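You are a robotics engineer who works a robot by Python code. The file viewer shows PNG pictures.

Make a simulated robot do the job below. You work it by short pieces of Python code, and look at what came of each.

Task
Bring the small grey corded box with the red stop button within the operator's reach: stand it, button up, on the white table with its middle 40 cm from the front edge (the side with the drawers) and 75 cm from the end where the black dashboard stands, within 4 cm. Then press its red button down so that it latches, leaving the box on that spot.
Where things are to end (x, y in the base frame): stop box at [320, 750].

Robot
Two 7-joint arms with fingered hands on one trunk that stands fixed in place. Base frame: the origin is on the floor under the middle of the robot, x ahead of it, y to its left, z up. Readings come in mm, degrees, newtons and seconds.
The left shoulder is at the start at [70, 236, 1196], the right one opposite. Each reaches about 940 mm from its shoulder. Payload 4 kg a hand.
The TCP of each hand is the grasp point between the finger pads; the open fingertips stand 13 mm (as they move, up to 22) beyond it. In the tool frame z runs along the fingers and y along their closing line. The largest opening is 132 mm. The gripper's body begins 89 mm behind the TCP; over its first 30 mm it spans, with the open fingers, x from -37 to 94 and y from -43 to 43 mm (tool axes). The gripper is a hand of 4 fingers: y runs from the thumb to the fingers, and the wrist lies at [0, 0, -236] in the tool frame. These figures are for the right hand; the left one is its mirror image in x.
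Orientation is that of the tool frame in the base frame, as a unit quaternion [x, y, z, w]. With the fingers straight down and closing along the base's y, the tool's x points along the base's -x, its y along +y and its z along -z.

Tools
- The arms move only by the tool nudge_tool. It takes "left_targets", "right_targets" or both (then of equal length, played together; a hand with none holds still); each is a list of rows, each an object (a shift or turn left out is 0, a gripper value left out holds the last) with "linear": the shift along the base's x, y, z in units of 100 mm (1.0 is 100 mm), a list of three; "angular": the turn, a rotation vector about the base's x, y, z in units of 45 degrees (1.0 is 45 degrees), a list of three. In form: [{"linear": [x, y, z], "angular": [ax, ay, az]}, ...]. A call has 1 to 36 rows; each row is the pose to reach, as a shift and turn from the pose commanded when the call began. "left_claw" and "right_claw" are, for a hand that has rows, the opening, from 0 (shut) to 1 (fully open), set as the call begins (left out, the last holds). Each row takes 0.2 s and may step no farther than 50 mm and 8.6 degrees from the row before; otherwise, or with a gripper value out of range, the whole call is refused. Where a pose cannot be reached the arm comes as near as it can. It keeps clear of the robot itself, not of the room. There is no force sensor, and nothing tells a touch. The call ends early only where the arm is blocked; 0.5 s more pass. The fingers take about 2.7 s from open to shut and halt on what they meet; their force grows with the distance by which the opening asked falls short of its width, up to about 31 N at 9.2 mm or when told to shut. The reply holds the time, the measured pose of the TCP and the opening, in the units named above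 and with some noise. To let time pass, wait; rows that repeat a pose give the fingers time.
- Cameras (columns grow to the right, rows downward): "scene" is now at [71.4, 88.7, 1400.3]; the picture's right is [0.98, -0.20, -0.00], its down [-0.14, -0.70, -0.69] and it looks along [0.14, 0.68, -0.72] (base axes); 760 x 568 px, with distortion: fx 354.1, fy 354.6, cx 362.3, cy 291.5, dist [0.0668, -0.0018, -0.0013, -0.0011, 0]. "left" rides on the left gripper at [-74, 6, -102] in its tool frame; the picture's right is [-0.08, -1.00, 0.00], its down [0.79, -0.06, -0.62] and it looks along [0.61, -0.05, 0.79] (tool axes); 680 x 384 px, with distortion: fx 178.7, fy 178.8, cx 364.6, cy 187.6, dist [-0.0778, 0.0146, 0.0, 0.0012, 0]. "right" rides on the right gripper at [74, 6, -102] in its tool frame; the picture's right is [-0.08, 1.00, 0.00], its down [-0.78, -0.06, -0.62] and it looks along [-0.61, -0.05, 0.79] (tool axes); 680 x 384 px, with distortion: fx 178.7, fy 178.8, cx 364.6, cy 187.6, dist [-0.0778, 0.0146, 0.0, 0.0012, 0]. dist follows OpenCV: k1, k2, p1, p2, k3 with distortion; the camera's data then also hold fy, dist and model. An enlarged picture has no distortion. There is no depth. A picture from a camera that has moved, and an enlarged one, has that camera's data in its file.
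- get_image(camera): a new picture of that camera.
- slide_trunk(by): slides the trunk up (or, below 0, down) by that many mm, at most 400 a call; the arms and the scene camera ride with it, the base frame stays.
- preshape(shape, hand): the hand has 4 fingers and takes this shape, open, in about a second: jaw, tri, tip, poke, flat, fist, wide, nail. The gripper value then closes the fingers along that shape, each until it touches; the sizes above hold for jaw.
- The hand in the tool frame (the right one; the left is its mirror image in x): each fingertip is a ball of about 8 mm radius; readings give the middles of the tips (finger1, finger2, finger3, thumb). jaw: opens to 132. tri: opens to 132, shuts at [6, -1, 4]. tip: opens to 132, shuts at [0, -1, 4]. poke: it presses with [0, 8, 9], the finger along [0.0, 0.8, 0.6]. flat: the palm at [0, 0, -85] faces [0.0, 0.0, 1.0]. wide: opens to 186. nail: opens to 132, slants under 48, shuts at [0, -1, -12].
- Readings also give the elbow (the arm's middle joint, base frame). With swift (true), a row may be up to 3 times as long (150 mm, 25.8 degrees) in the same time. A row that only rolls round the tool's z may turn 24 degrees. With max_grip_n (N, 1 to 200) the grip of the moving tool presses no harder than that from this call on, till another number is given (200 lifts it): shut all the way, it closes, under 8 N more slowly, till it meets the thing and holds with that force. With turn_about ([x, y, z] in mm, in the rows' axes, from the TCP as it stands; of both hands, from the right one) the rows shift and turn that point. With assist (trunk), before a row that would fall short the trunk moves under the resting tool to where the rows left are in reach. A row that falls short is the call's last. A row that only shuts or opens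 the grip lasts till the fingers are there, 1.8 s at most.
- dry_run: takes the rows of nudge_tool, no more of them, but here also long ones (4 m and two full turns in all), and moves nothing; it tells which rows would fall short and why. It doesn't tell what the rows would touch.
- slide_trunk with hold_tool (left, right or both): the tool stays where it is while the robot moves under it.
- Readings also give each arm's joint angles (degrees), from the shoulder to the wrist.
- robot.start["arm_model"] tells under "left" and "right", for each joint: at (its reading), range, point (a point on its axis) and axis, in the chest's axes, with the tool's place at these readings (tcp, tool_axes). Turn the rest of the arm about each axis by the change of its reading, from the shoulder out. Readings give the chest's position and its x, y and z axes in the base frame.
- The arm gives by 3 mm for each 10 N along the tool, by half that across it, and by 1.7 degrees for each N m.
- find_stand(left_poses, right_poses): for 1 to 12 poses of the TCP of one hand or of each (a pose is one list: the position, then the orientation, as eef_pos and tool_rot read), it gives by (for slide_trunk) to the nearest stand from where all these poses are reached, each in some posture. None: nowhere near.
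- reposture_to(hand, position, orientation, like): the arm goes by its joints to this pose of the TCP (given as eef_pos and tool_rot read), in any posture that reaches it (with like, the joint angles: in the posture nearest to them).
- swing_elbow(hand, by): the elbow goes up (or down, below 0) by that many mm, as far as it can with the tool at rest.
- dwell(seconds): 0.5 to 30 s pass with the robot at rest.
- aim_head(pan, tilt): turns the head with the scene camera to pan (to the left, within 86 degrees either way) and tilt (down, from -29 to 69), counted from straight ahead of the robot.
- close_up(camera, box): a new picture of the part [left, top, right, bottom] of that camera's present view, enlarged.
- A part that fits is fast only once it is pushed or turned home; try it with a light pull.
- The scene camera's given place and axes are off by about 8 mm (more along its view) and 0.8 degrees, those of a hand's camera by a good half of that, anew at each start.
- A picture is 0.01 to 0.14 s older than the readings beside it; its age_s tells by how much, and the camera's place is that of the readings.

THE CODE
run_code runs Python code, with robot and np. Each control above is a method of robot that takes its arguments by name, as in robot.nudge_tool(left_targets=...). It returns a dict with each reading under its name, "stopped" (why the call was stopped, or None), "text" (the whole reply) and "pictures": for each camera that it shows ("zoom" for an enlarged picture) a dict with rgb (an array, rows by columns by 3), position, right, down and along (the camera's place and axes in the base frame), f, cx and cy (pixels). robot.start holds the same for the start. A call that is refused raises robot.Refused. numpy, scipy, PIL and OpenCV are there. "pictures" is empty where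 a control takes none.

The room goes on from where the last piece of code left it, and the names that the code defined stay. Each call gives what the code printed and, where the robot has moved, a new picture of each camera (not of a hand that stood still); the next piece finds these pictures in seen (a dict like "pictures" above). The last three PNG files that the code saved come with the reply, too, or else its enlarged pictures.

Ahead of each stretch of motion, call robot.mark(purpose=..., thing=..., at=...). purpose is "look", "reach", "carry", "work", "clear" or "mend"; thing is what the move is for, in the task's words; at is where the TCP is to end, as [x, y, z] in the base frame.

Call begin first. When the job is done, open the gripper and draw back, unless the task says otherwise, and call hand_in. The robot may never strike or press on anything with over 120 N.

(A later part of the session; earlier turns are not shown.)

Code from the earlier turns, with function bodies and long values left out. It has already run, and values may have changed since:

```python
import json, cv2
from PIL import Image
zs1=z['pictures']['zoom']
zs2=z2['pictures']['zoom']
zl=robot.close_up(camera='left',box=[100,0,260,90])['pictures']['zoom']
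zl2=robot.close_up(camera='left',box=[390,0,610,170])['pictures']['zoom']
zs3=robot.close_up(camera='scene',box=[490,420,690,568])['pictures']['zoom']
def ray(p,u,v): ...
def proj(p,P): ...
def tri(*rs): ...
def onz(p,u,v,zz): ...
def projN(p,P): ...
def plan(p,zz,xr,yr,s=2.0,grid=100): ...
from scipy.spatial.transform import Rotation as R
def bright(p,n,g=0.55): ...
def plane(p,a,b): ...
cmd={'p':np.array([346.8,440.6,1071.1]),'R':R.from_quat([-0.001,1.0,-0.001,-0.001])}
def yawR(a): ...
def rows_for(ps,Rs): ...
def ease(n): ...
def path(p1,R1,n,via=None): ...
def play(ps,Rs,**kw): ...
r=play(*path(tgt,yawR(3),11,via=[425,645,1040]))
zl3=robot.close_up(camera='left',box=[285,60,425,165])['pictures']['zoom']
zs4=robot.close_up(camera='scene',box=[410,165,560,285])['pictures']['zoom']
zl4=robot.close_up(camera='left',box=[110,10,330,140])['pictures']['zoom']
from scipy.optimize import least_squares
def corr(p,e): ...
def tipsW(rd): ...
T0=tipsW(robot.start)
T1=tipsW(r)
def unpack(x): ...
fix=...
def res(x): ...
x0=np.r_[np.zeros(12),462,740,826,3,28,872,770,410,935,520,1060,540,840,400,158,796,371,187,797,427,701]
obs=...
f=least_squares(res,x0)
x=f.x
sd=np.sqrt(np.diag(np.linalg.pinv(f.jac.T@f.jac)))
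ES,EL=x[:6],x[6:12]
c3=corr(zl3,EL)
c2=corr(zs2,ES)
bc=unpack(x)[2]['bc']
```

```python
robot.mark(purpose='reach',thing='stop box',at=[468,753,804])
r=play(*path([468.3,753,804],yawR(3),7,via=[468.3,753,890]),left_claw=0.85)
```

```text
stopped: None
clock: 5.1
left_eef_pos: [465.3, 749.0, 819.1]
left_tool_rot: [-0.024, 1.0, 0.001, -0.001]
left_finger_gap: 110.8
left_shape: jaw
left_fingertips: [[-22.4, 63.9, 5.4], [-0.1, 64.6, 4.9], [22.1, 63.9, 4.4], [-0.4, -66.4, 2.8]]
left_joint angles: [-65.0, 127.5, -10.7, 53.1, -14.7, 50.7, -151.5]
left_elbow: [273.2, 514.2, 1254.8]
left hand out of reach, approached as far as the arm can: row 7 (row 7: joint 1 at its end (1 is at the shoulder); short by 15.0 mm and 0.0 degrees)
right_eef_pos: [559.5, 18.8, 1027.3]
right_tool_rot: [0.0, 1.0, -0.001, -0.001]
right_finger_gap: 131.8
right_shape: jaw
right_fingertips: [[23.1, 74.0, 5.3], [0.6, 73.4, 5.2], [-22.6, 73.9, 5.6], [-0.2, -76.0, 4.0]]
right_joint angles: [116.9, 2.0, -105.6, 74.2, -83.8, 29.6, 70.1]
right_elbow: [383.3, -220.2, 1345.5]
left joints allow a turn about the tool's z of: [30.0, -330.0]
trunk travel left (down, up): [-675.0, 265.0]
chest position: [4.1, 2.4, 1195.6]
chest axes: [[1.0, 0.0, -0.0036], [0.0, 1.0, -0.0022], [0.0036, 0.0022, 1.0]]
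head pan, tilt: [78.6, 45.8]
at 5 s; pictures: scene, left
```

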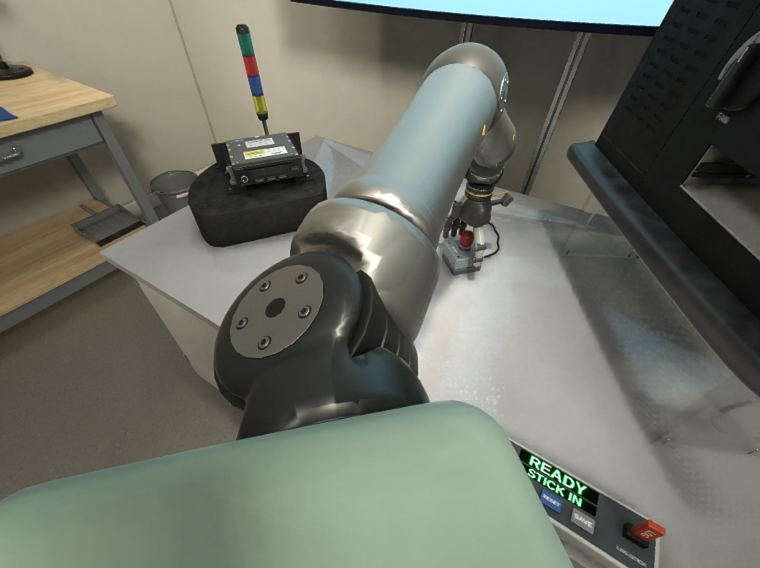

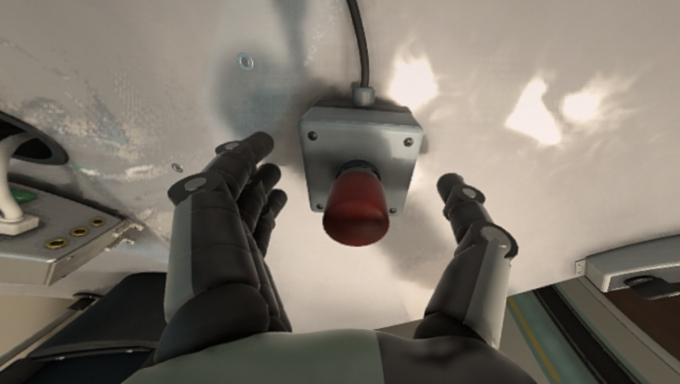

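```python
print(robot.dry_run(left_targets=[{'linear':[0,0,0]}])['text'])
print(robot.dry_run(left_targets=[{'linear':[0.03,0.04,-0.15]}])['text'])
print(robot.dry_run(left_targets=[{'linear':[0,0,0.25]},{'linear':[-1.48,-0.02,0.25]},{'linear':[-1.48,-0.02,-0.03]}])['text'])
print(robot.dry_run(left_targets=[{'linear':[0,0,0.25]},{'linear':[-1.48,-0.02,0.25]},{'linear':[-1.48,-0.02,-0.17]}])['text'])
print(robot.find_stand(left_poses=[[468,753,804,-0.026,1,0,0],[320,751,800,-0.026,1,0,0],[320,751,950,-0.026,1,0,0]])['text'])
```

```text
every row is in reach
left fingertips at the last pose, as now bent (base frame): [[485.0, 815.0, 815.0], [462.0, 814.0, 815.0], [439.0, 813.0, 815.0], [469.0, 684.0, 817.0]]
left hand would fall short: row 1 (row 1: joint 1 at its end (1 is at the shoulder); short by 15.0 mm and 0.0 degrees; another posture of the arm reaches the last pose; with assist the robot looks for a place from which the rows are in reach)
left fingertips at the last pose, as now bent (base frame): [[488.0, 819.0, 800.0], [465.0, 818.0, 800.0], [442.0, 817.0, 800.0], [472.0, 688.0, 802.0]]
every row is in reach
left fingertips at the last pose, as now bent (base frame): [[337.0, 813.0, 812.0], [314.0, 812.0, 812.0], [291.0, 811.0, 812.0], [321.0, 682.0, 814.0]]
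every row is in reach
left fingertips at the last pose, as now bent (base frame): [[337.0, 813.0, 798.0], [314.0, 812.0, 798.0], [291.0, 811.0, 798.0], [321.0, 682.0, 800.0]]
by: -100.0
at 5 s; pictures: scene
```

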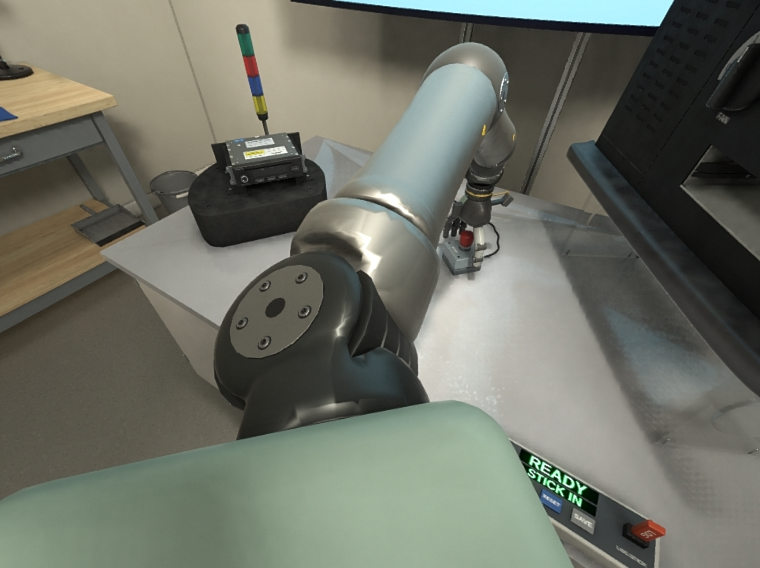

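```python
zl5=robot.close_up(camera='left',box=[230,80,490,260])['pictures']['zoom']
c5=corr(zl5,EL)
im=zl5['rgb'].copy()
pts=unpack(x)[2]
for k in ('A','B','C','D','btn'):
    q=proj(c5,pts[k]);print(k,q.round(0));cv2.circle(im,tuple(int(round(a)) for a in q),3,(0,255,0),1)
Image.fromarray(im).save('a.png')
```

```text
A [267. 272.]
B [412. 279.]
C [445. 145.]
D [253. 132.]
btn [341. 318.]
at 5 s; pictures: a.png
```

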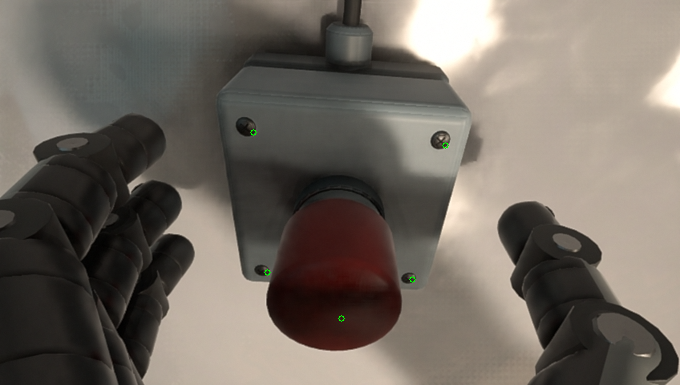

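```python
d=robot.dry_run(left_targets=[{'linear':[0.02,0.045,0.02]}]);print(d['text'])
robot.mark(purpose='reach',thing='stop box',at=[467,753,804])
r=robot.slide_trunk(by=-17);print(r['text'])
cmd['p']=np.array(r['left_eef_pos'],float);cmd['R']=yawR(3)
```

```text
left hand would fall short: row 1 (row 1: joint 1 at its end (1 is at the shoulder); short by 4.0 mm and 0.0 degrees; another posture of the arm reaches the last pose; with assist the robot looks for a place from which the rows are in reach)
left fingertips at the last pose, as now bent (base frame): [[487.0, 819.0, 817.0], [464.0, 818.0, 817.0], [441.0, 817.0, 817.0], [471.0, 688.0, 819.0]]
clock: 6.0
left_eef_pos: [463.9, 748.5, 803.2]
left_tool_rot: [-0.023, 1.0, 0.001, -0.001]
left_finger_gap: 110.8
left_shape: jaw
left_fingertips: [[-22.4, 63.9, 5.4], [-0.1, 64.6, 4.9], [22.1, 63.9, 4.4], [-0.4, -66.4, 2.8]]
left_joint angles: [-65.5, 127.5, -10.6, 53.0, -14.3, 50.5, -151.2]
left_elbow: [271.6, 514.6, 1241.7]
right_eef_pos: [558.5, 17.6, 1010.2]
right_tool_rot: [0.0, 1.0, -0.001, -0.001]
right_finger_gap: 131.8
right_shape: jaw
right_fingertips: [[23.1, 74.0, 5.3], [0.6, 73.4, 5.2], [-22.6, 73.9, 5.6], [-0.2, -76.0, 4.0]]
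right_joint angles: [116.4, 2.2, -105.5, 74.5, -83.7, 29.2, 70.3]
right_elbow: [384.3, -218.0, 1330.9]
trunk travel left (down, up): [-658.0, 282.0]
chest position: [3.2, 3.5, 1182.7]
chest axes: [[1.0, 0.0, -0.0034], [0.0, 1.0, -0.0023], [0.0034, 0.0023, 1.0]]
head pan, tilt: [78.6, 45.8]
at 6 s; pictures: scene, right, left
```

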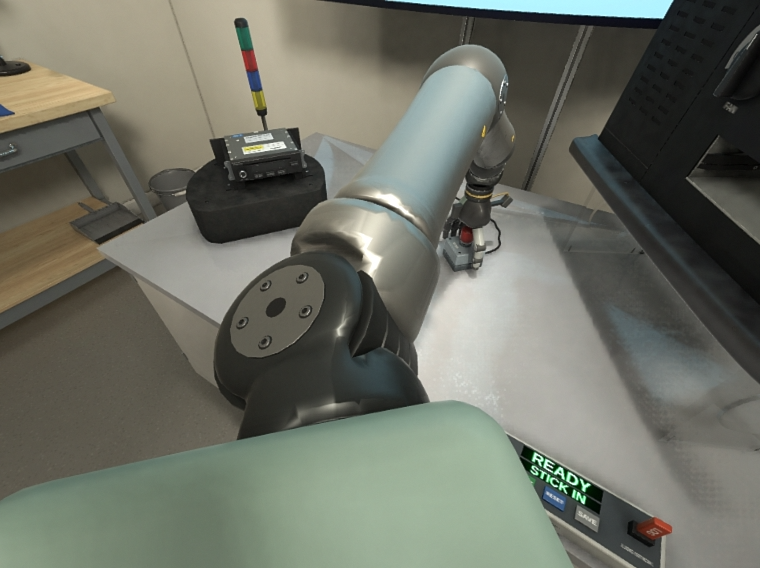

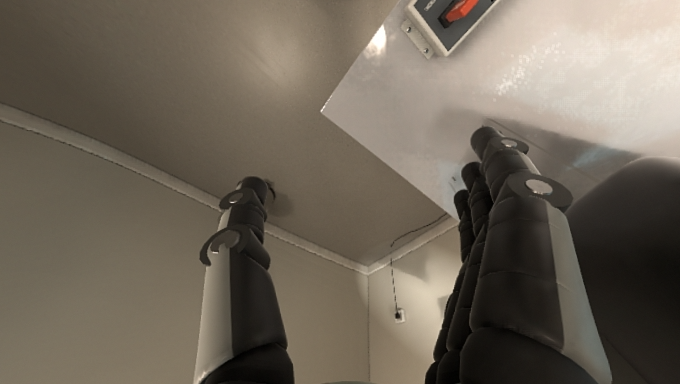

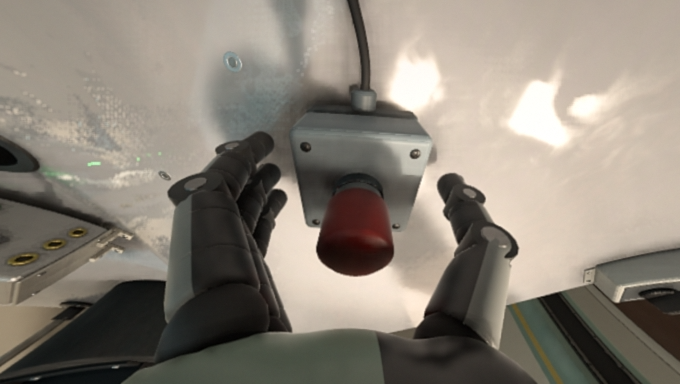

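```python
r=robot.nudge_tool(left_targets=[{'linear':[0,0,0]}],left_claw=0.0,max_grip_n=22)
print(r['stopped'],r['text'])
```

```text
None clock: 8.4
left_eef_pos: [463.9, 749.8, 803.1]
left_tool_rot: [-0.023, 1.0, 0.0, -0.001]
left_finger_gap: 71.0
left_shape: jaw
left_fingertips: [[-23.1, 41.8, 4.8], [-0.3, 42.3, 4.9], [23.1, 40.7, 4.5], [0.1, -47.0, 4.2]]
left_joint angles: [-65.6, 127.4, -10.5, 52.9, -14.3, 50.6, -151.2]
left_elbow: [271.6, 514.6, 1241.7]
right_eef_pos: [559.5, 18.8, 1010.4]
right_tool_rot: [0.0, 1.0, -0.002, -0.001]
right_finger_gap: 131.8
right_shape: jaw
right_fingertips: [[23.1, 74.0, 5.3], [0.6, 73.4, 5.2], [-22.6, 73.9, 5.6], [-0.2, -76.0, 4.0]]
right_joint angles: [116.4, 2.1, -105.5, 74.5, -83.7, 29.2, 70.3]
right_elbow: [384.3, -218.0, 1330.9]
left joints allow a turn about the tool's z of: [30.0, -330.0]
trunk travel left (down, up): [-658.0, 282.0]
chest position: [3.6, 3.7, 1182.6]
chest axes: [[1.0, -0.0001, -0.0037], [0.0001, 1.0, -0.0024], [0.0037, 0.0024, 1.0]]
head pan, tilt: [78.6, 45.8]
at 8 s; pictures: scene, left
```

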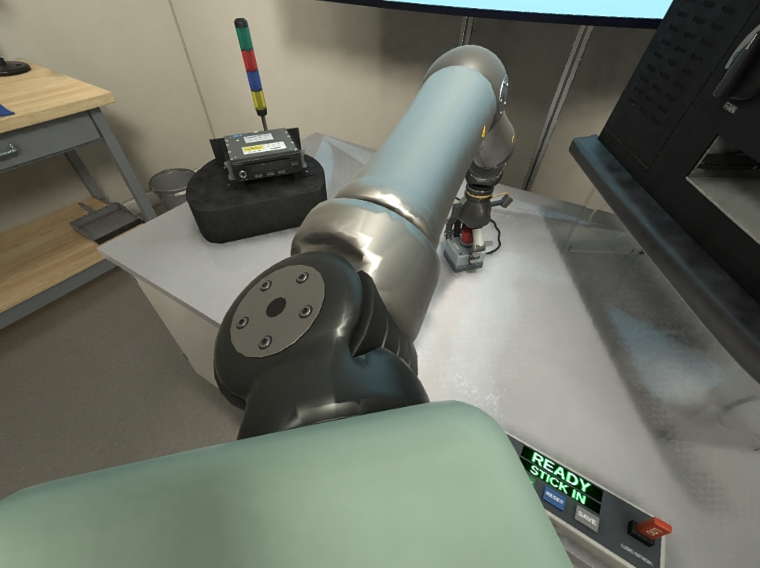

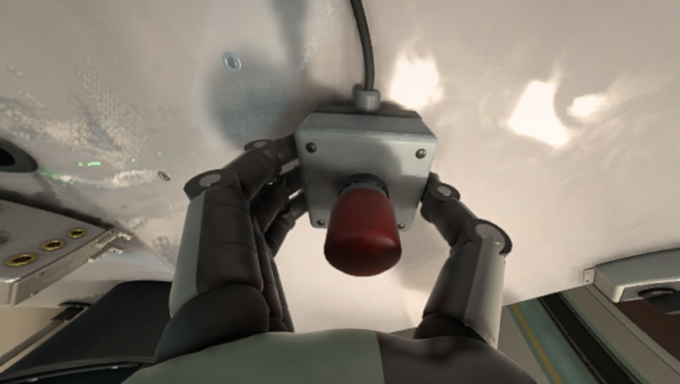

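```python
zl6=robot.close_up(camera='left',box=[270,100,470,260])['pictures']['zoom']
def carry_path(p0,p1,h=32):
    p0=np.array(p0,float);p1=np.array(p1,float)
    s=[0,0.02,0.09,0.21,0.37,0.55,0.72,0.86,0.95,0.99,1,1]
    zz=[0.17,0.5,0.8,0.96,1,1,0.93,0.75,0.5,0.26,0.09,0]
    return [p0+(p1-p0)*a+[0,0,h*b] for a,b in zip(s,zz)]
cmd['p']=np.array([464,749.3,803.1])
ps=carry_path(cmd['p'],[316,751,802.5]);Rs=[cmd['R']]*len(ps)
print(robot.dry_run(left_targets=rows_for(ps,Rs))['text'])
```

```text
every row is in reach
left fingertips at the last pose, as now bent (base frame): [[339.0, 794.0, 797.0], [316.0, 793.0, 797.0], [293.0, 791.0, 797.0], [320.0, 704.0, 798.0]]
at 8 s; pictures: scene, 035_zoom.png
```

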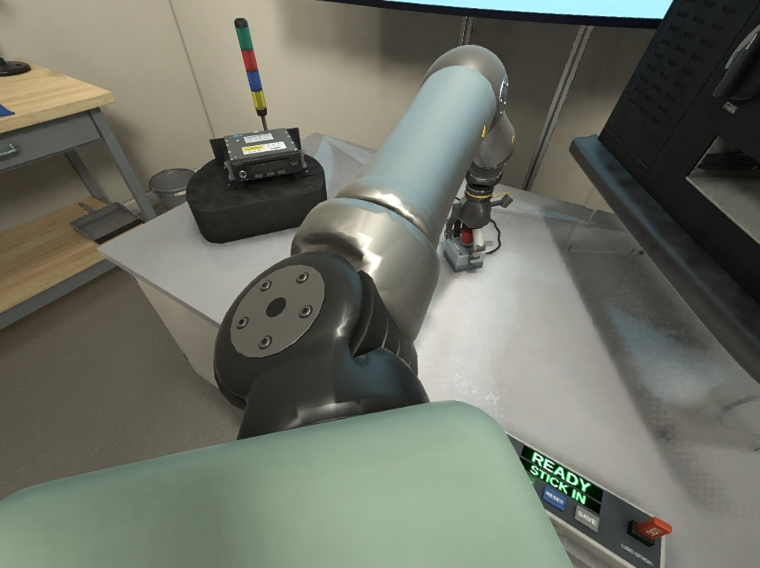

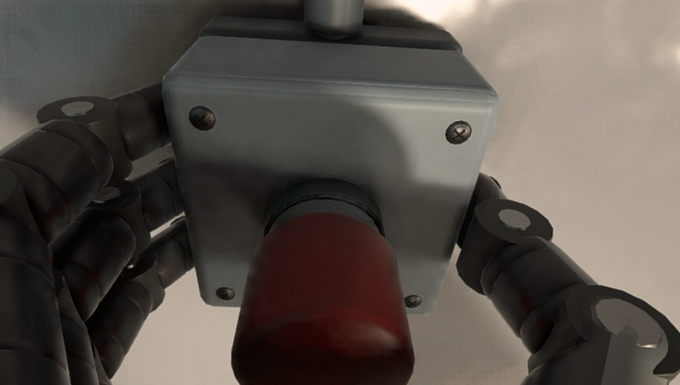

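```python
c6=corr(zl6,EL)
S=[onz(c6,*q,815.5) for q in ((225,293),(413,301),(458,132),(202,117))]
cen=np.mean(S,0);print(S,cen,[np.linalg.norm(S[i]-S[i-1]).round(1) for i in range(4)])
off=cen[:2]-np.array([463.9,749.6]);print(off)
assert np.abs(off).max()<10
goal=[320-off[0],750-off[1],802.5]
ps=carry_path(cmd['p'],goal);Rs=[cmd['R']]*len(ps)
robot.mark(purpose='carry',thing='stop box',at=[float(round(a)) for a in goal])
r=play(ps,Rs)
zl7=robot.close_up(camera='left',box=[270,100,470,260])['pictures']['zoom']
```

```text
[array([438.7, 776.1, 815.5]), array([441.9, 716.7, 815.5]), array([501.2, 720.9, 815.5]), array([497.9, 779.4, 815.5])] [469.925 748.275 815.5  ] [np.float64(59.3), np.float64(59.5), np.float64(59.4), np.float64(58.6)]
[ 6.025 -1.325]
stopped: None
clock: 11.7
left_eef_pos: [315.2, 752.5, 802.7]
left_tool_rot: [-0.023, 1.0, 0.0, -0.001]
left_finger_gap: 71.3
left_shape: jaw
left_fingertips: [[-23.1, 41.8, 4.8], [-0.3, 42.3, 4.9], [23.1, 40.7, 4.5], [0.1, -47.0, 4.2]]
left_joint angles: [-35.0, 123.0, -40.5, 79.2, -10.6, 36.8, -159.0]
left_elbow: [188.0, 540.5, 1304.8]
right_eef_pos: [559.3, 18.7, 1010.5]
right_tool_rot: [0.0, 1.0, -0.001, -0.001]
right_finger_gap: 131.8
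right_shape: jaw
right_fingertips: [[23.1, 74.0, 5.3], [0.6, 73.4, 5.2], [-22.6, 73.9, 5.6], [-0.2, -76.0, 4.0]]
right_joint angles: [116.8, 2.0, -105.5, 74.0, -84.0, 29.6, 69.9]
right_elbow: [385.4, -219.3, 1326.0]
left joints allow a turn about the tool's z of: [50.0, -360.0]
trunk travel left (down, up): [-658.0, 282.0]
chest position: [3.6, 4.3, 1176.5]
chest axes: [[1.0, 0.0001, -0.003], [-0.0001, 1.0, -0.0025], [0.003, 0.0025, 1.0]]
head pan, tilt: [78.6, 45.8]
at 12 s; pictures: scene, left, 039_zoom.png
```

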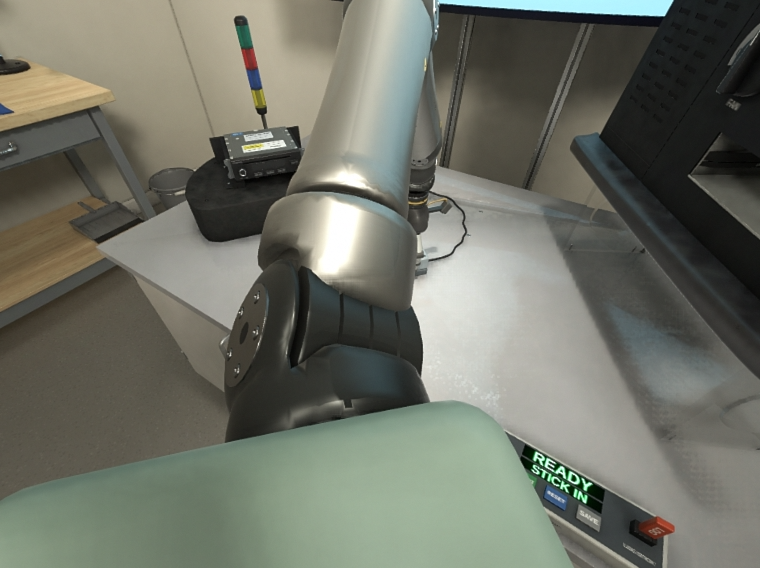

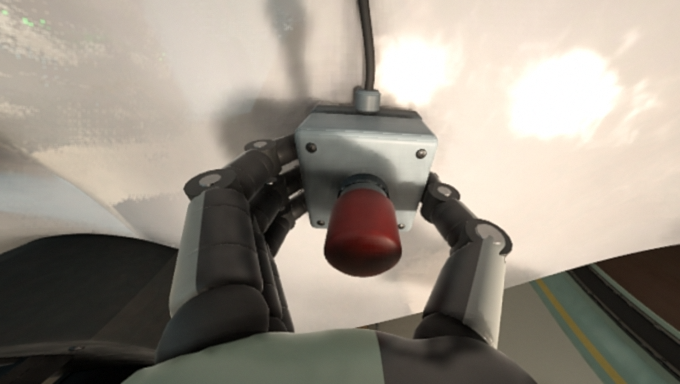

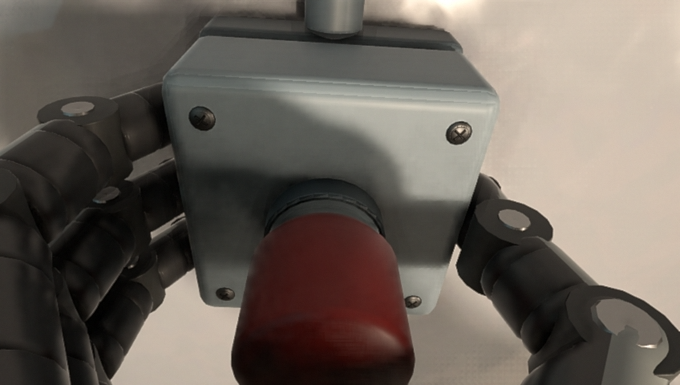

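```python
c7=corr(zl7,EL)
S=[onz(c7,*q,815.2) for q in ((225,293),(413,301),(458,132),(202,117))]
cen=np.mean(S,0);print(cen)
p0=cmd['p'].copy()
top=np.array([cen[0]-1.2+0.4,cen[1]-1.2-8,905])
ps=[p0]+[p0+np.array([(top-p0)[0]*a,(top-p0)[1]*a,(top-p0)[2]*b]) for a,b in ((0,0.1),(0,0.32),(0.25,0.6),(0.7,0.86),(1,1))]
robot.mark(purpose='clear',thing='stop box',at=[float(round(a)) for a in top])
r=play(ps,[cmd['R']]*len(ps),left_claw=0.78)
zl8=robot.close_up(camera='left',box=[285,60,435,190])['pictures']['zoom']
```

```text
[320.125 751.75  815.2  ]
stopped: None
clock: 14.8
left_eef_pos: [321.5, 741.5, 904.5]
left_tool_rot: [-0.024, 1.0, 0.001, -0.001]
left_finger_gap: 101.9
left_shape: jaw
left_fingertips: [[-23.0, 59.0, 4.7], [0.5, 59.3, 6.1], [22.3, 59.3, 4.9], [0.9, -60.8, 4.3]]
left_joint angles: [-22.9, 133.7, -48.9, 85.0, -11.4, 44.0, -157.9]
left_elbow: [174.5, 500.9, 1375.7]
right_eef_pos: [559.4, 18.9, 1010.3]
right_tool_rot: [0.0, 1.0, -0.002, -0.002]
right_finger_gap: 131.8
right_shape: jaw
right_fingertips: [[23.1, 74.0, 5.3], [0.6, 73.4, 5.2], [-22.6, 73.9, 5.6], [-0.2, -76.0, 4.0]]
right_joint angles: [116.8, 1.9, -105.6, 73.9, -84.0, 29.6, 69.8]
right_elbow: [385.4, -219.3, 1326.0]
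left joints allow a turn about the tool's z of: [60.0, -360.0]
trunk travel left (down, up): [-658.0, 282.0]
chest position: [3.7, 4.2, 1176.5]
chest axes: [[1.0, 0.0, -0.0031], [0.0, 1.0, -0.0024], [0.0031, 0.0024, 1.0]]
head pan, tilt: [78.6, 45.8]
at 15 s; pictures: scene, left, 042_zoom.png
```

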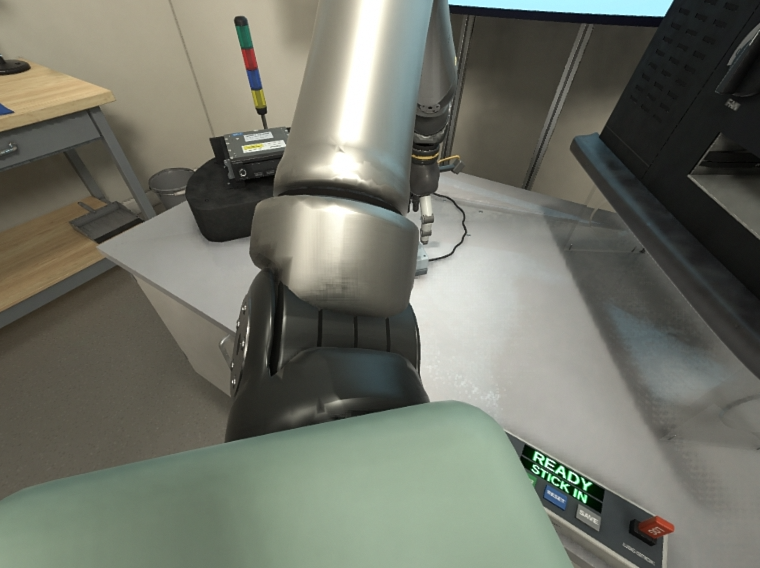

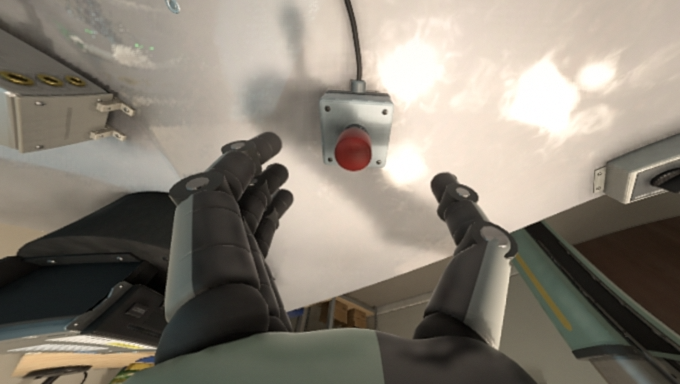

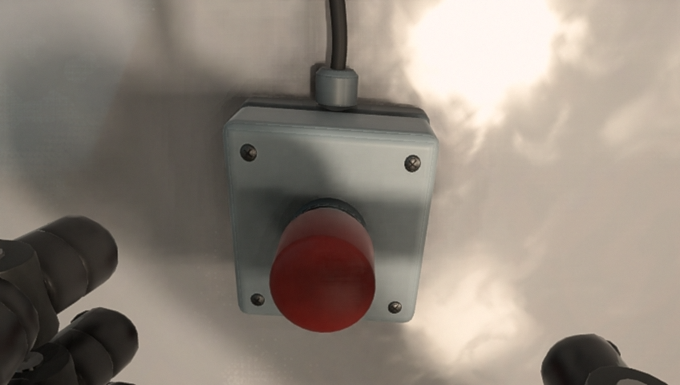

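```python
c8=corr(zl8,EL)
S=[onz(c8,*q,815.5) for q in ((257,299),(394,307),(412,163),(248,152))]
cen=np.mean(S,0);print(cen,[np.linalg.norm(S[i]-S[i-1]).round(1) for i in range(4)])
robot.mark(purpose='reach',thing='red stop button',at=[321,743,872])
r=robot.preshape(shape='poke',hand='left');print(r['text'])
zl9=robot.close_up(camera='left',box=[285,60,435,190])['pictures']['zoom']
```

```text
[321.    751.575 815.5  ] [np.float64(58.9), np.float64(58.8), np.float64(59.1), np.float64(58.7)]
clock: 16.4
left_eef_pos: [321.5, 741.9, 904.1]
left_tool_rot: [-0.023, 1.0, 0.001, -0.001]
left_finger_gap: 0.0
left_shape: poke
left_fingertips: [[-23.5, 10.2, -32.6], [-0.2, 10.6, -29.4], [22.4, 9.3, -32.5], [0.0, 2.3, 5.8]]
left_joint angles: [-23.0, 133.7, -48.9, 84.9, -11.4, 44.0, -158.0]
left_elbow: [177.6, 502.9, 1374.0]
right_eef_pos: [559.4, 18.8, 1010.4]
right_tool_rot: [0.0, 1.0, -0.002, -0.001]
right_finger_gap: 131.8
right_shape: jaw
right_fingertips: [[23.1, 74.0, 5.3], [0.6, 73.4, 5.2], [-22.6, 73.9, 5.6], [-0.2, -76.0, 4.0]]
right_joint angles: [116.8, 2.0, -105.5, 74.0, -84.0, 29.6, 69.9]
right_elbow: [385.4, -219.3, 1326.0]
trunk travel left (down, up): [-658.0, 282.0]
chest position: [3.7, 4.2, 1176.5]
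chest axes: [[1.0, 0.0, -0.0031], [0.0, 1.0, -0.0024], [0.0031, 0.0024, 1.0]]
head pan, tilt: [78.6, 45.8]
at 16 s; pictures: scene, left, 045_zoom.png
```

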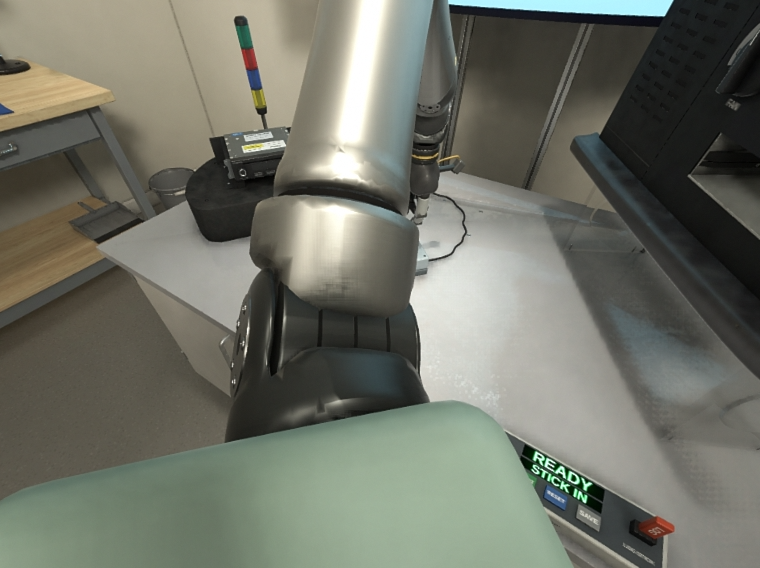

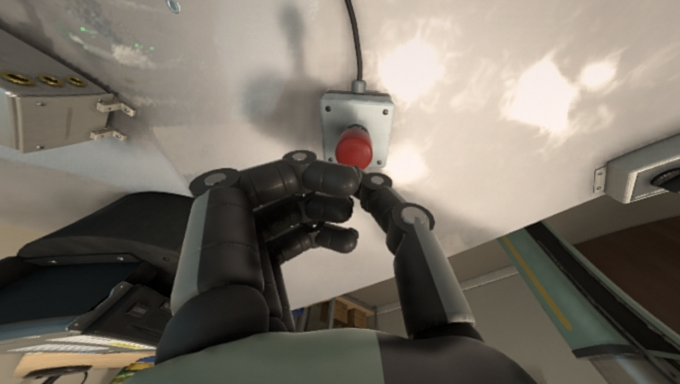

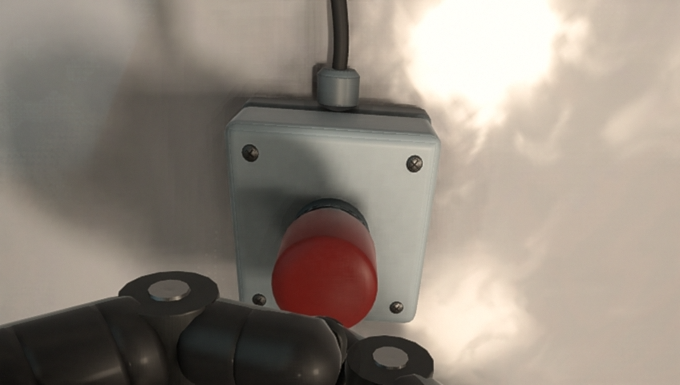

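```python
bx=np.array([321.0,749.6])
p0=cmd['p'].copy()
# measured minus commanded at rest
print('cmd',p0)
bias=np.array([321.5,741.9])-p0[:2]; print('bias',bias)
xy=bx-0.5*bias
ps=[np.r_[p0[:2]+(xy-p0[:2])*a,zz] for a,zz in ((0.4,899),(0.9,889),(1,880),(1,874),(1,869),(1,864),(1,860))]
robot.mark(purpose='work',thing='red stop button',at=[321,750,860])
r=play(ps,[cmd['R']]*len(ps))
zl10=robot.close_up(camera='left',box=[270,80,470,240])['pictures']['zoom']
```

```text
cmd [319.325 742.55  905.   ]
bias [ 2.175 -0.65 ]
stopped: None
clock: 18.3
left_eef_pos: [322.8, 749.7, 867.9]
left_tool_rot: [-0.025, 1.0, 0.005, 0.002]
left_finger_gap: 0.0
left_shape: poke
left_fingertips: [[-23.4, 11.3, -33.0], [0.2, 10.8, -32.7], [23.3, 11.3, -33.3], [-0.2, 3.6, 0.7]]
left_joint angles: [-28.2, 129.3, -45.8, 81.7, -10.5, 41.6, -157.9]
left_elbow: [187.3, 520.8, 1345.4]
right_eef_pos: [559.2, 17.5, 1009.7]
right_tool_rot: [-0.001, 1.0, -0.001, -0.001]
right_finger_gap: 131.8
right_shape: jaw
right_fingertips: [[23.1, 74.0, 5.3], [0.6, 73.4, 5.2], [-22.6, 73.9, 5.6], [-0.2, -76.0, 4.0]]
right_joint angles: [116.7, 1.6, -105.7, 73.5, -84.0, 29.7, 69.7]
right_elbow: [383.4, -216.1, 1322.7]
left joints allow a turn about the tool's z of: [60.0, -360.0]
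trunk travel left (down, up): [-658.0, 282.0]
chest position: [3.2, -1.6, 1177.3]
chest axes: [[1.0, 0.0, -0.0018], [0.0, 1.0, 0.0007], [0.0018, -0.0007, 1.0]]
head pan, tilt: [78.6, 45.8]
at 18 s; pictures: scene, left, 048_zoom.png
```

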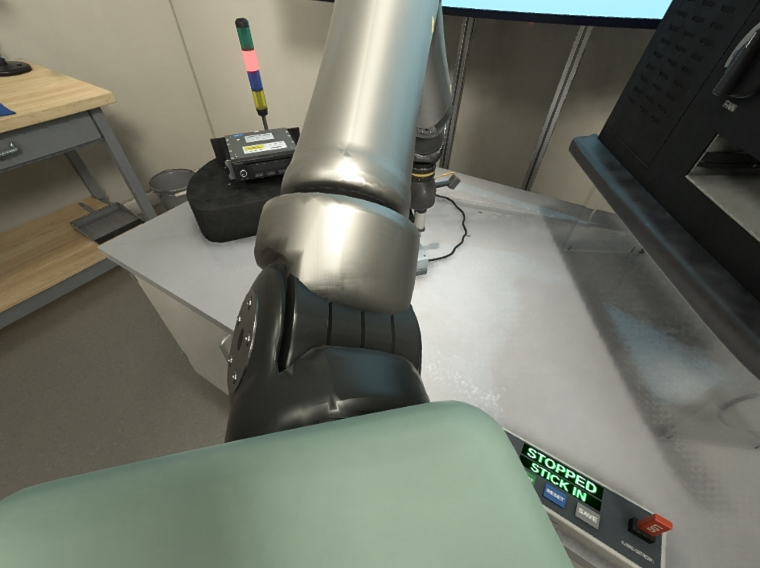

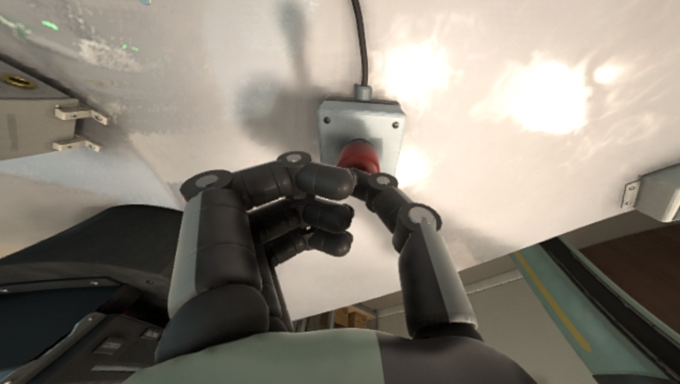

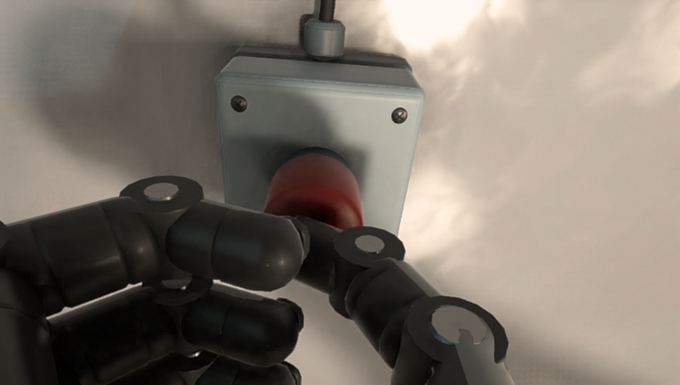

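```python
zl11=robot.close_up(camera='left',box=[320,115,410,185])['pictures']['zoom']
def circ(c,cen,rad,zz,im,col):
    a=np.linspace(0,2*np.pi,90)
    for t in a:
        q=proj(c,[cen[0]+rad*np.cos(t),cen[1]+rad*np.sin(t),zz]); cv2.circle(im,(int(round(q[0])),int(round(q[1]))),0,col,-1)
c10=corr(zl10,EL)
C_,D_=onz(c10,400,115,815.5),onz(c10,238,103,815.5)
u=(D_-C_)/np.linalg.norm(D_-C_); cen10=(C_+D_)/2+29.4*np.array([-u[1],u[0],0]);print(C_,D_,cen10)
def edge_z(c,cen,u,v,rad):
    o,d=ray(c,u,v); a=d[:2]@d[:2]; b=2*d[:2]@(o[:2]-cen[:2]); cc=(o[:2]-cen[:2])@(o[:2]-cen[:2])-rad**2
    t=(-b-np.sqrt(b*b-4*a*cc))/(2*a); return (o+t*d).round(1)
for rad in (15.5,16,17):
    print(rad,'before',edge_z(c7,np.array([320.1,751.75]),322,213,rad),edge_z(c8,cen,325,208,rad),'now',edge_z(c10,cen10,316,153,rad))
im=(255*(zl11['rgb']/255.)**0.6).astype('u1');Image.fromarray(im).save('a.png')
im=(255*(zl8['rgb']/255.)**0.6).astype('u1');circ(c8,cen,16,832,im,(0,255,0));circ(c8,cen,16,858,im,(0,255,255));Image.fromarray(im).resize((1360,770)).save('b.png')
im=(255*(zl10['rgb']/255.)**0.6).astype('u1');circ(c10,cen10,16,832,im,(0,255,0));circ(c10,cen10,16,858,im,(0,255,255));Image.fromarray(im).resize((1360,770)).save('c.png')
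```

```text
[351.2 724.7 815.5] [348.3 784.1 815.5] [320.38497558 752.96635403 815.5       ]
15.5 before [335.4 754.  829.7] [336.4 753.4 827.5] now [335.8 754.1 822.9]
16 before [335.9 754.1 830.4] [336.9 753.4 829. ] now [336.3 754.1 824.1]
17 before [336.9 754.1 831.7] [337.9 753.3 831.9] now [337.3 754.1 826.4]
at 18 s; pictures: a.png, b.png, c.png
```

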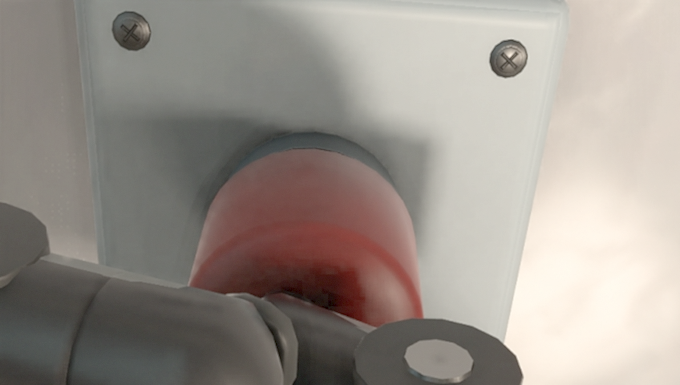

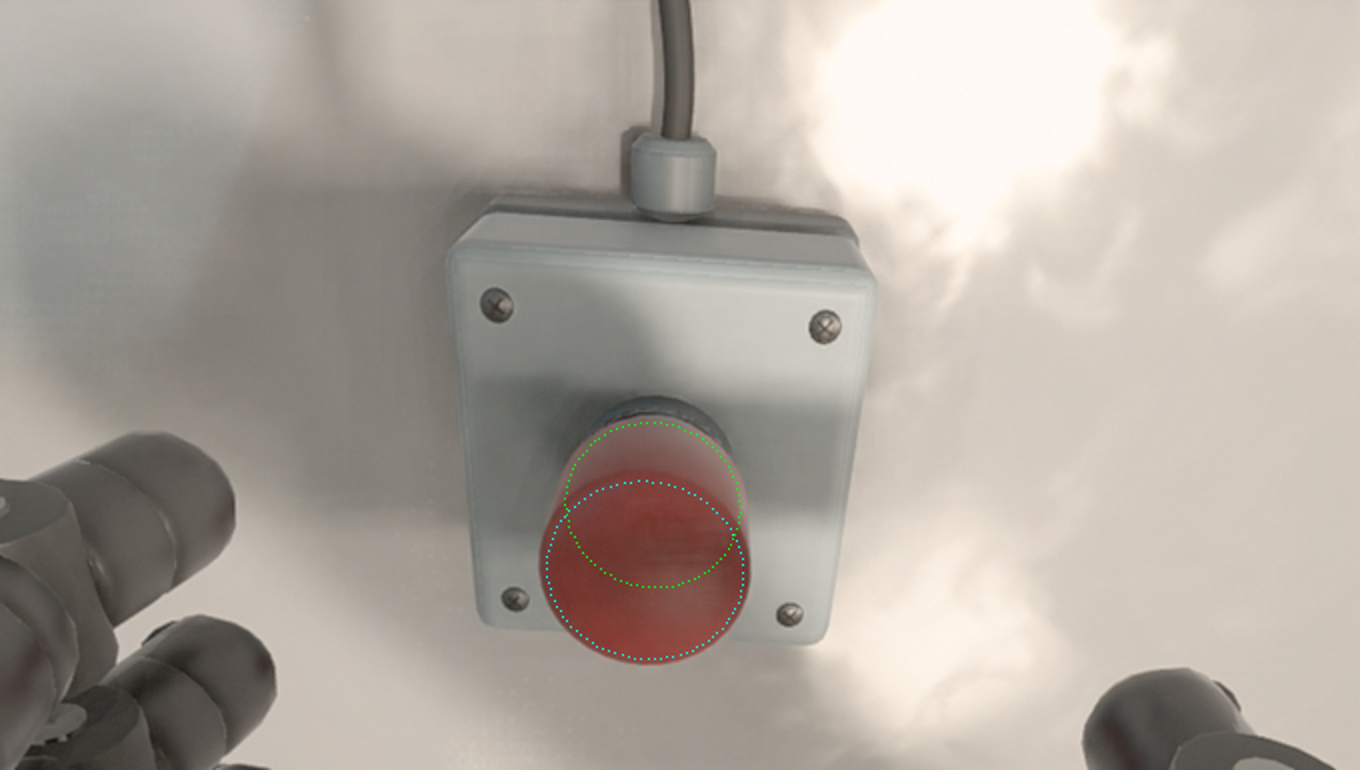

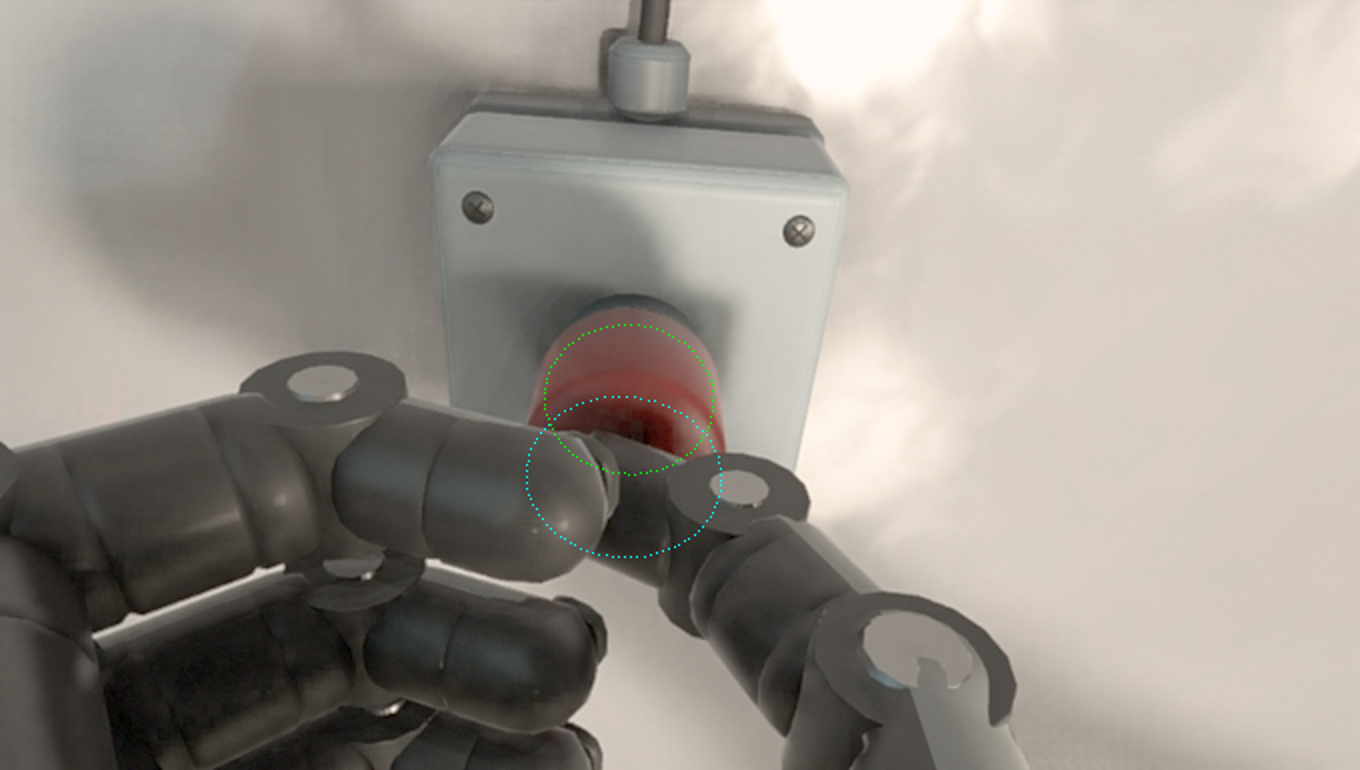

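```python
p0=cmd['p'].copy()
end=[345,690,1000]
robot.mark(purpose='clear',thing='red stop button',at=end)
r=play(*path(end,cmd['R'],8,via=[p0[0],p0[1],965]))
zl12=robot.close_up(camera='left',box=[250,60,400,190])['pictures']['zoom']
zs5=robot.close_up(camera='scene',box=[360,200,490,300])['pictures']['zoom']
```

```text
stopped: None
clock: 20.3
left_eef_pos: [346.2, 689.3, 998.3]
left_tool_rot: [-0.024, 1.0, 0.003, 0.001]
left_finger_gap: 0.0
left_shape: poke
left_fingertips: [[-23.4, 11.3, -33.0], [0.2, 10.8, -32.7], [23.3, 11.3, -33.3], [-0.1, 0.4, 3.9]]
left_joint angles: [-15.9, 146.5, -48.3, 93.1, -13.4, 49.9, -153.5]
left_elbow: [163.6, 450.1, 1436.5]
right_eef_pos: [559.5, 19.5, 1011.0]
right_tool_rot: [0.0, 1.0, -0.002, -0.002]
right_finger_gap: 131.8
right_shape: jaw
right_fingertips: [[23.1, 74.0, 5.3], [0.6, 73.4, 5.2], [-22.6, 73.9, 5.6], [-0.2, -76.0, 4.0]]
right_joint angles: [116.8, 1.9, -105.5, 73.9, -84.0, 29.6, 69.8]
right_elbow: [383.0, -215.4, 1327.9]
left joints allow a turn about the tool's z of: [20.0, -360.0]
trunk travel left (down, up): [-658.0, 282.0]
chest position: [3.1, 2.5, 1176.2]
chest axes: [[1.0, 0.0, -0.0032], [0.0, 1.0, -0.0019], [0.0032, 0.0019, 1.0]]
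head pan, tilt: [78.6, 45.8]
at 20 s; pictures: scene, left, 052_zoom.png, 053_zoom.png
```

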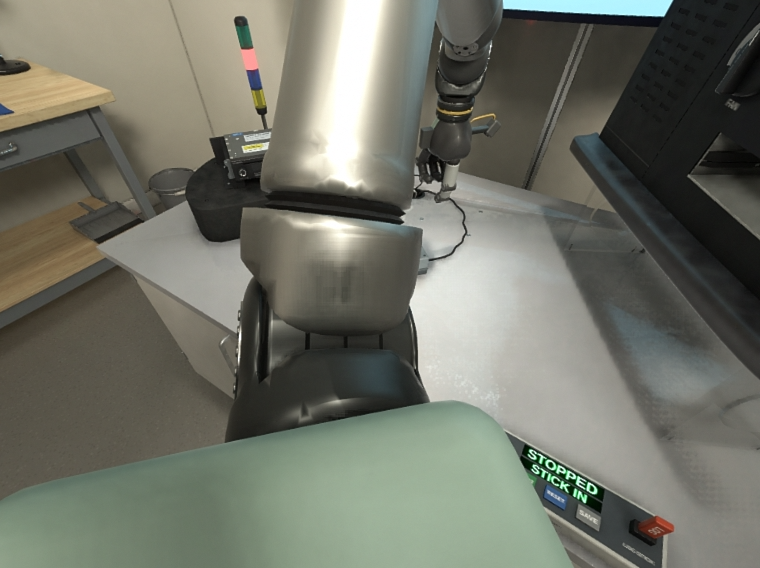

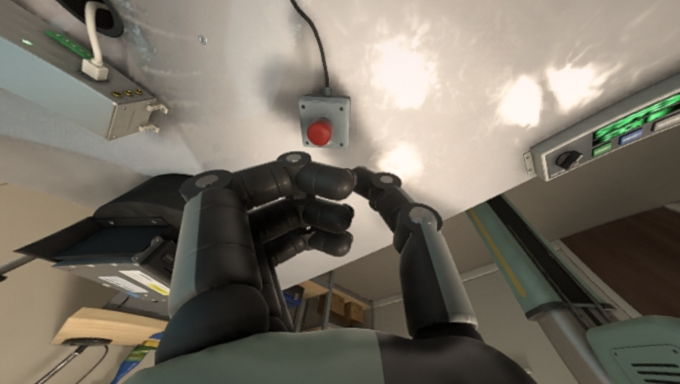

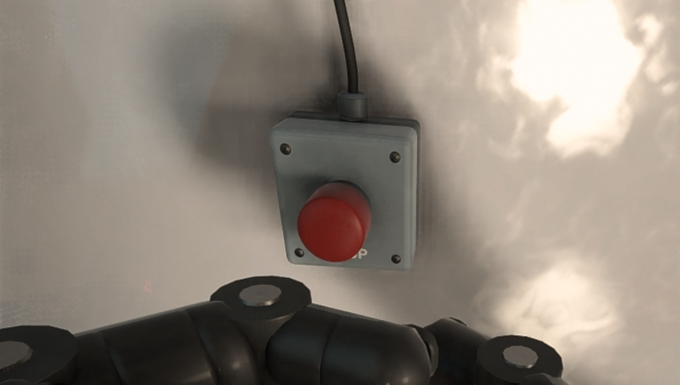

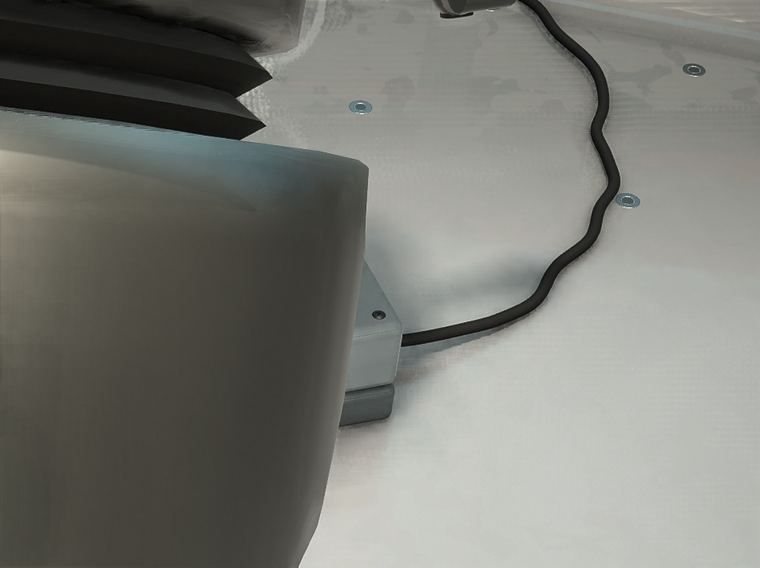

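```python
c12=corr(zl12,EL)
S=[onz(c12,*q,815.5) for q in ((299,252),(396,258),(395,156),(285,149))]
cen12=np.mean(S,0);print(cen12,[np.linalg.norm(S[i]-S[i-1]).round(1) for i in range(4)])
print('scene screw',onz(corr(zs5,ES),378,315,815.5),S[2])
zl13=robot.close_up(camera='left',box=[290,95,360,155])['pictures']['zoom']
# fit the cap's outline (round-edged cylinder) in the before and after pictures
def capfit(p,cen,fix=None):
    c=corr(p,EL);im=p['rgb'].astype(float)
    m=((im[...,0]>1.25*im[...,1]+4)&(im[...,0]>1.25*im[...,2]+4)).astype('u1')
    m=cv2.morphologyEx(m,cv2.MORPH_OPEN,np.ones((3,3)))
    n,lab,st,_=cv2.connectedComponentsWithStats(m);k=1+np.argmax(st[1:,4])
    cnt=max(cv2.findContours((lab==k).astype('u1'),cv2.RETR_EXTERNAL,cv2.CHAIN_APPROX_NONE)[0],key=len)[:,0].astype(float)
    hull=cv2.convexHull(cnt.astype('f4'))[:,0]
    dirs=np.array([[np.cos(t),np.sin(t)] for t in np.linspace(0,2*np.pi,48,endpoint=False)])
    sup=(hull@dirs.T).max(0)+0.5
    a=np.linspace(0,2*np.pi,120)
    def model(v):
        rad,z0,z1=v
        pts=[np.c_[cen[0]+rr*np.cos(a),cen[1]+rr*np.sin(a),np.full_like(a,zz)] for rr,zz in [(rad,z0)]+[(rad-4+4*np.cos(b),z1-4+4*np.sin(b)) for b in np.linspace(0,np.pi/2,5)]]
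        return np.stack(projN(c,np.vstack(pts)),-1)
    ff=least_squares(lambda v:(model(v)@dirs.T).max(0)-sup,[17,830,861],loss='soft_l1')
    return ff.x.round(1),np.abs(ff.fun).mean().round(2)
print('before, first spot',capfit(zl3,np.mean([onz(corr(zl3,EL),*q,815.5) for q in ((260,305),(414,316),(433,146),(251,131))],0)))
print('before, target spot',capfit(zl8,cen))
print('after',capfit(zl12,cen12),capfit(zl13,cen12))
Image.fromarray((255*(zl13['rgb']/255.)**0.6).astype('u1')).save('a.png')
```

```text
[319.925 752.1   815.5  ] [np.float64(58.4), np.float64(58.7), np.float64(58.7), np.float64(58.7)]
scene screw [349.  724.1 815.5] [350.8 724.2 815.5]
before, first spot (array([ 17.7, 840.4, 860. ]), np.float64(0.73))
before, target spot (array([ 17.4, 835.3, 861.2]), np.float64(0.37))
after (array([ 17.3, 829.3, 855.5]), np.float64(0.5)) (array([ 17.4, 829. , 855.1]), np.float64(0.71))
at 20 s; pictures: a.png
```

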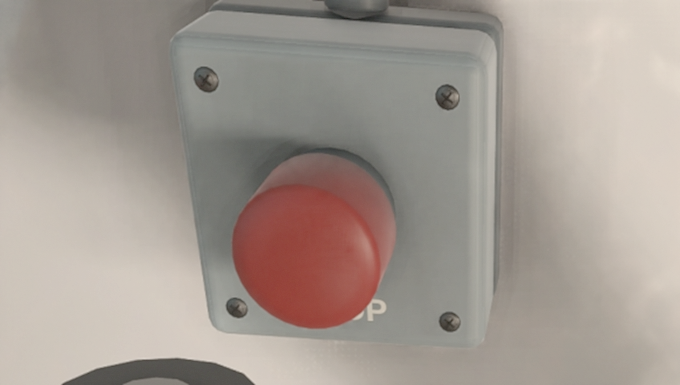

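```python
robot.mark(purpose='clear',thing='stop box',at=[345,690,1000])
r=robot.preshape(shape='jaw',hand='left');print(r['text'])
```

```text
clock: 21.2
left_eef_pos: [346.7, 691.0, 998.9]
left_tool_rot: [-0.024, 1.0, 0.002, 0.001]
left_finger_gap: 129.2
left_shape: jaw
left_fingertips: [[-23.3, 69.4, 5.6], [0.3, 68.6, 6.0], [23.8, 69.6, 6.0], [0.0, -72.6, 5.8]]
left_joint angles: [-15.9, 146.5, -48.3, 92.9, -13.4, 50.0, -153.5]
left_elbow: [163.6, 450.1, 1436.5]
right_eef_pos: [559.5, 19.6, 1011.0]
right_tool_rot: [0.0, 1.0, -0.002, -0.001]
right_finger_gap: 131.8
right_shape: jaw
right_fingertips: [[23.1, 74.0, 5.3], [0.6, 73.4, 5.2], [-22.6, 73.9, 5.6], [-0.2, -76.0, 4.0]]
right_joint angles: [116.8, 1.9, -105.5, 73.9, -84.0, 29.6, 69.8]
right_elbow: [383.0, -215.4, 1327.9]
trunk travel left (down, up): [-658.0, 282.0]
chest position: [3.0, 2.8, 1176.2]
chest axes: [[1.0, 0.0, -0.0032], [0.0, 1.0, -0.0022], [0.0032, 0.0022, 1.0]]
head pan, tilt: [78.6, 45.8]
at 21 s; pictures: scene, left
```

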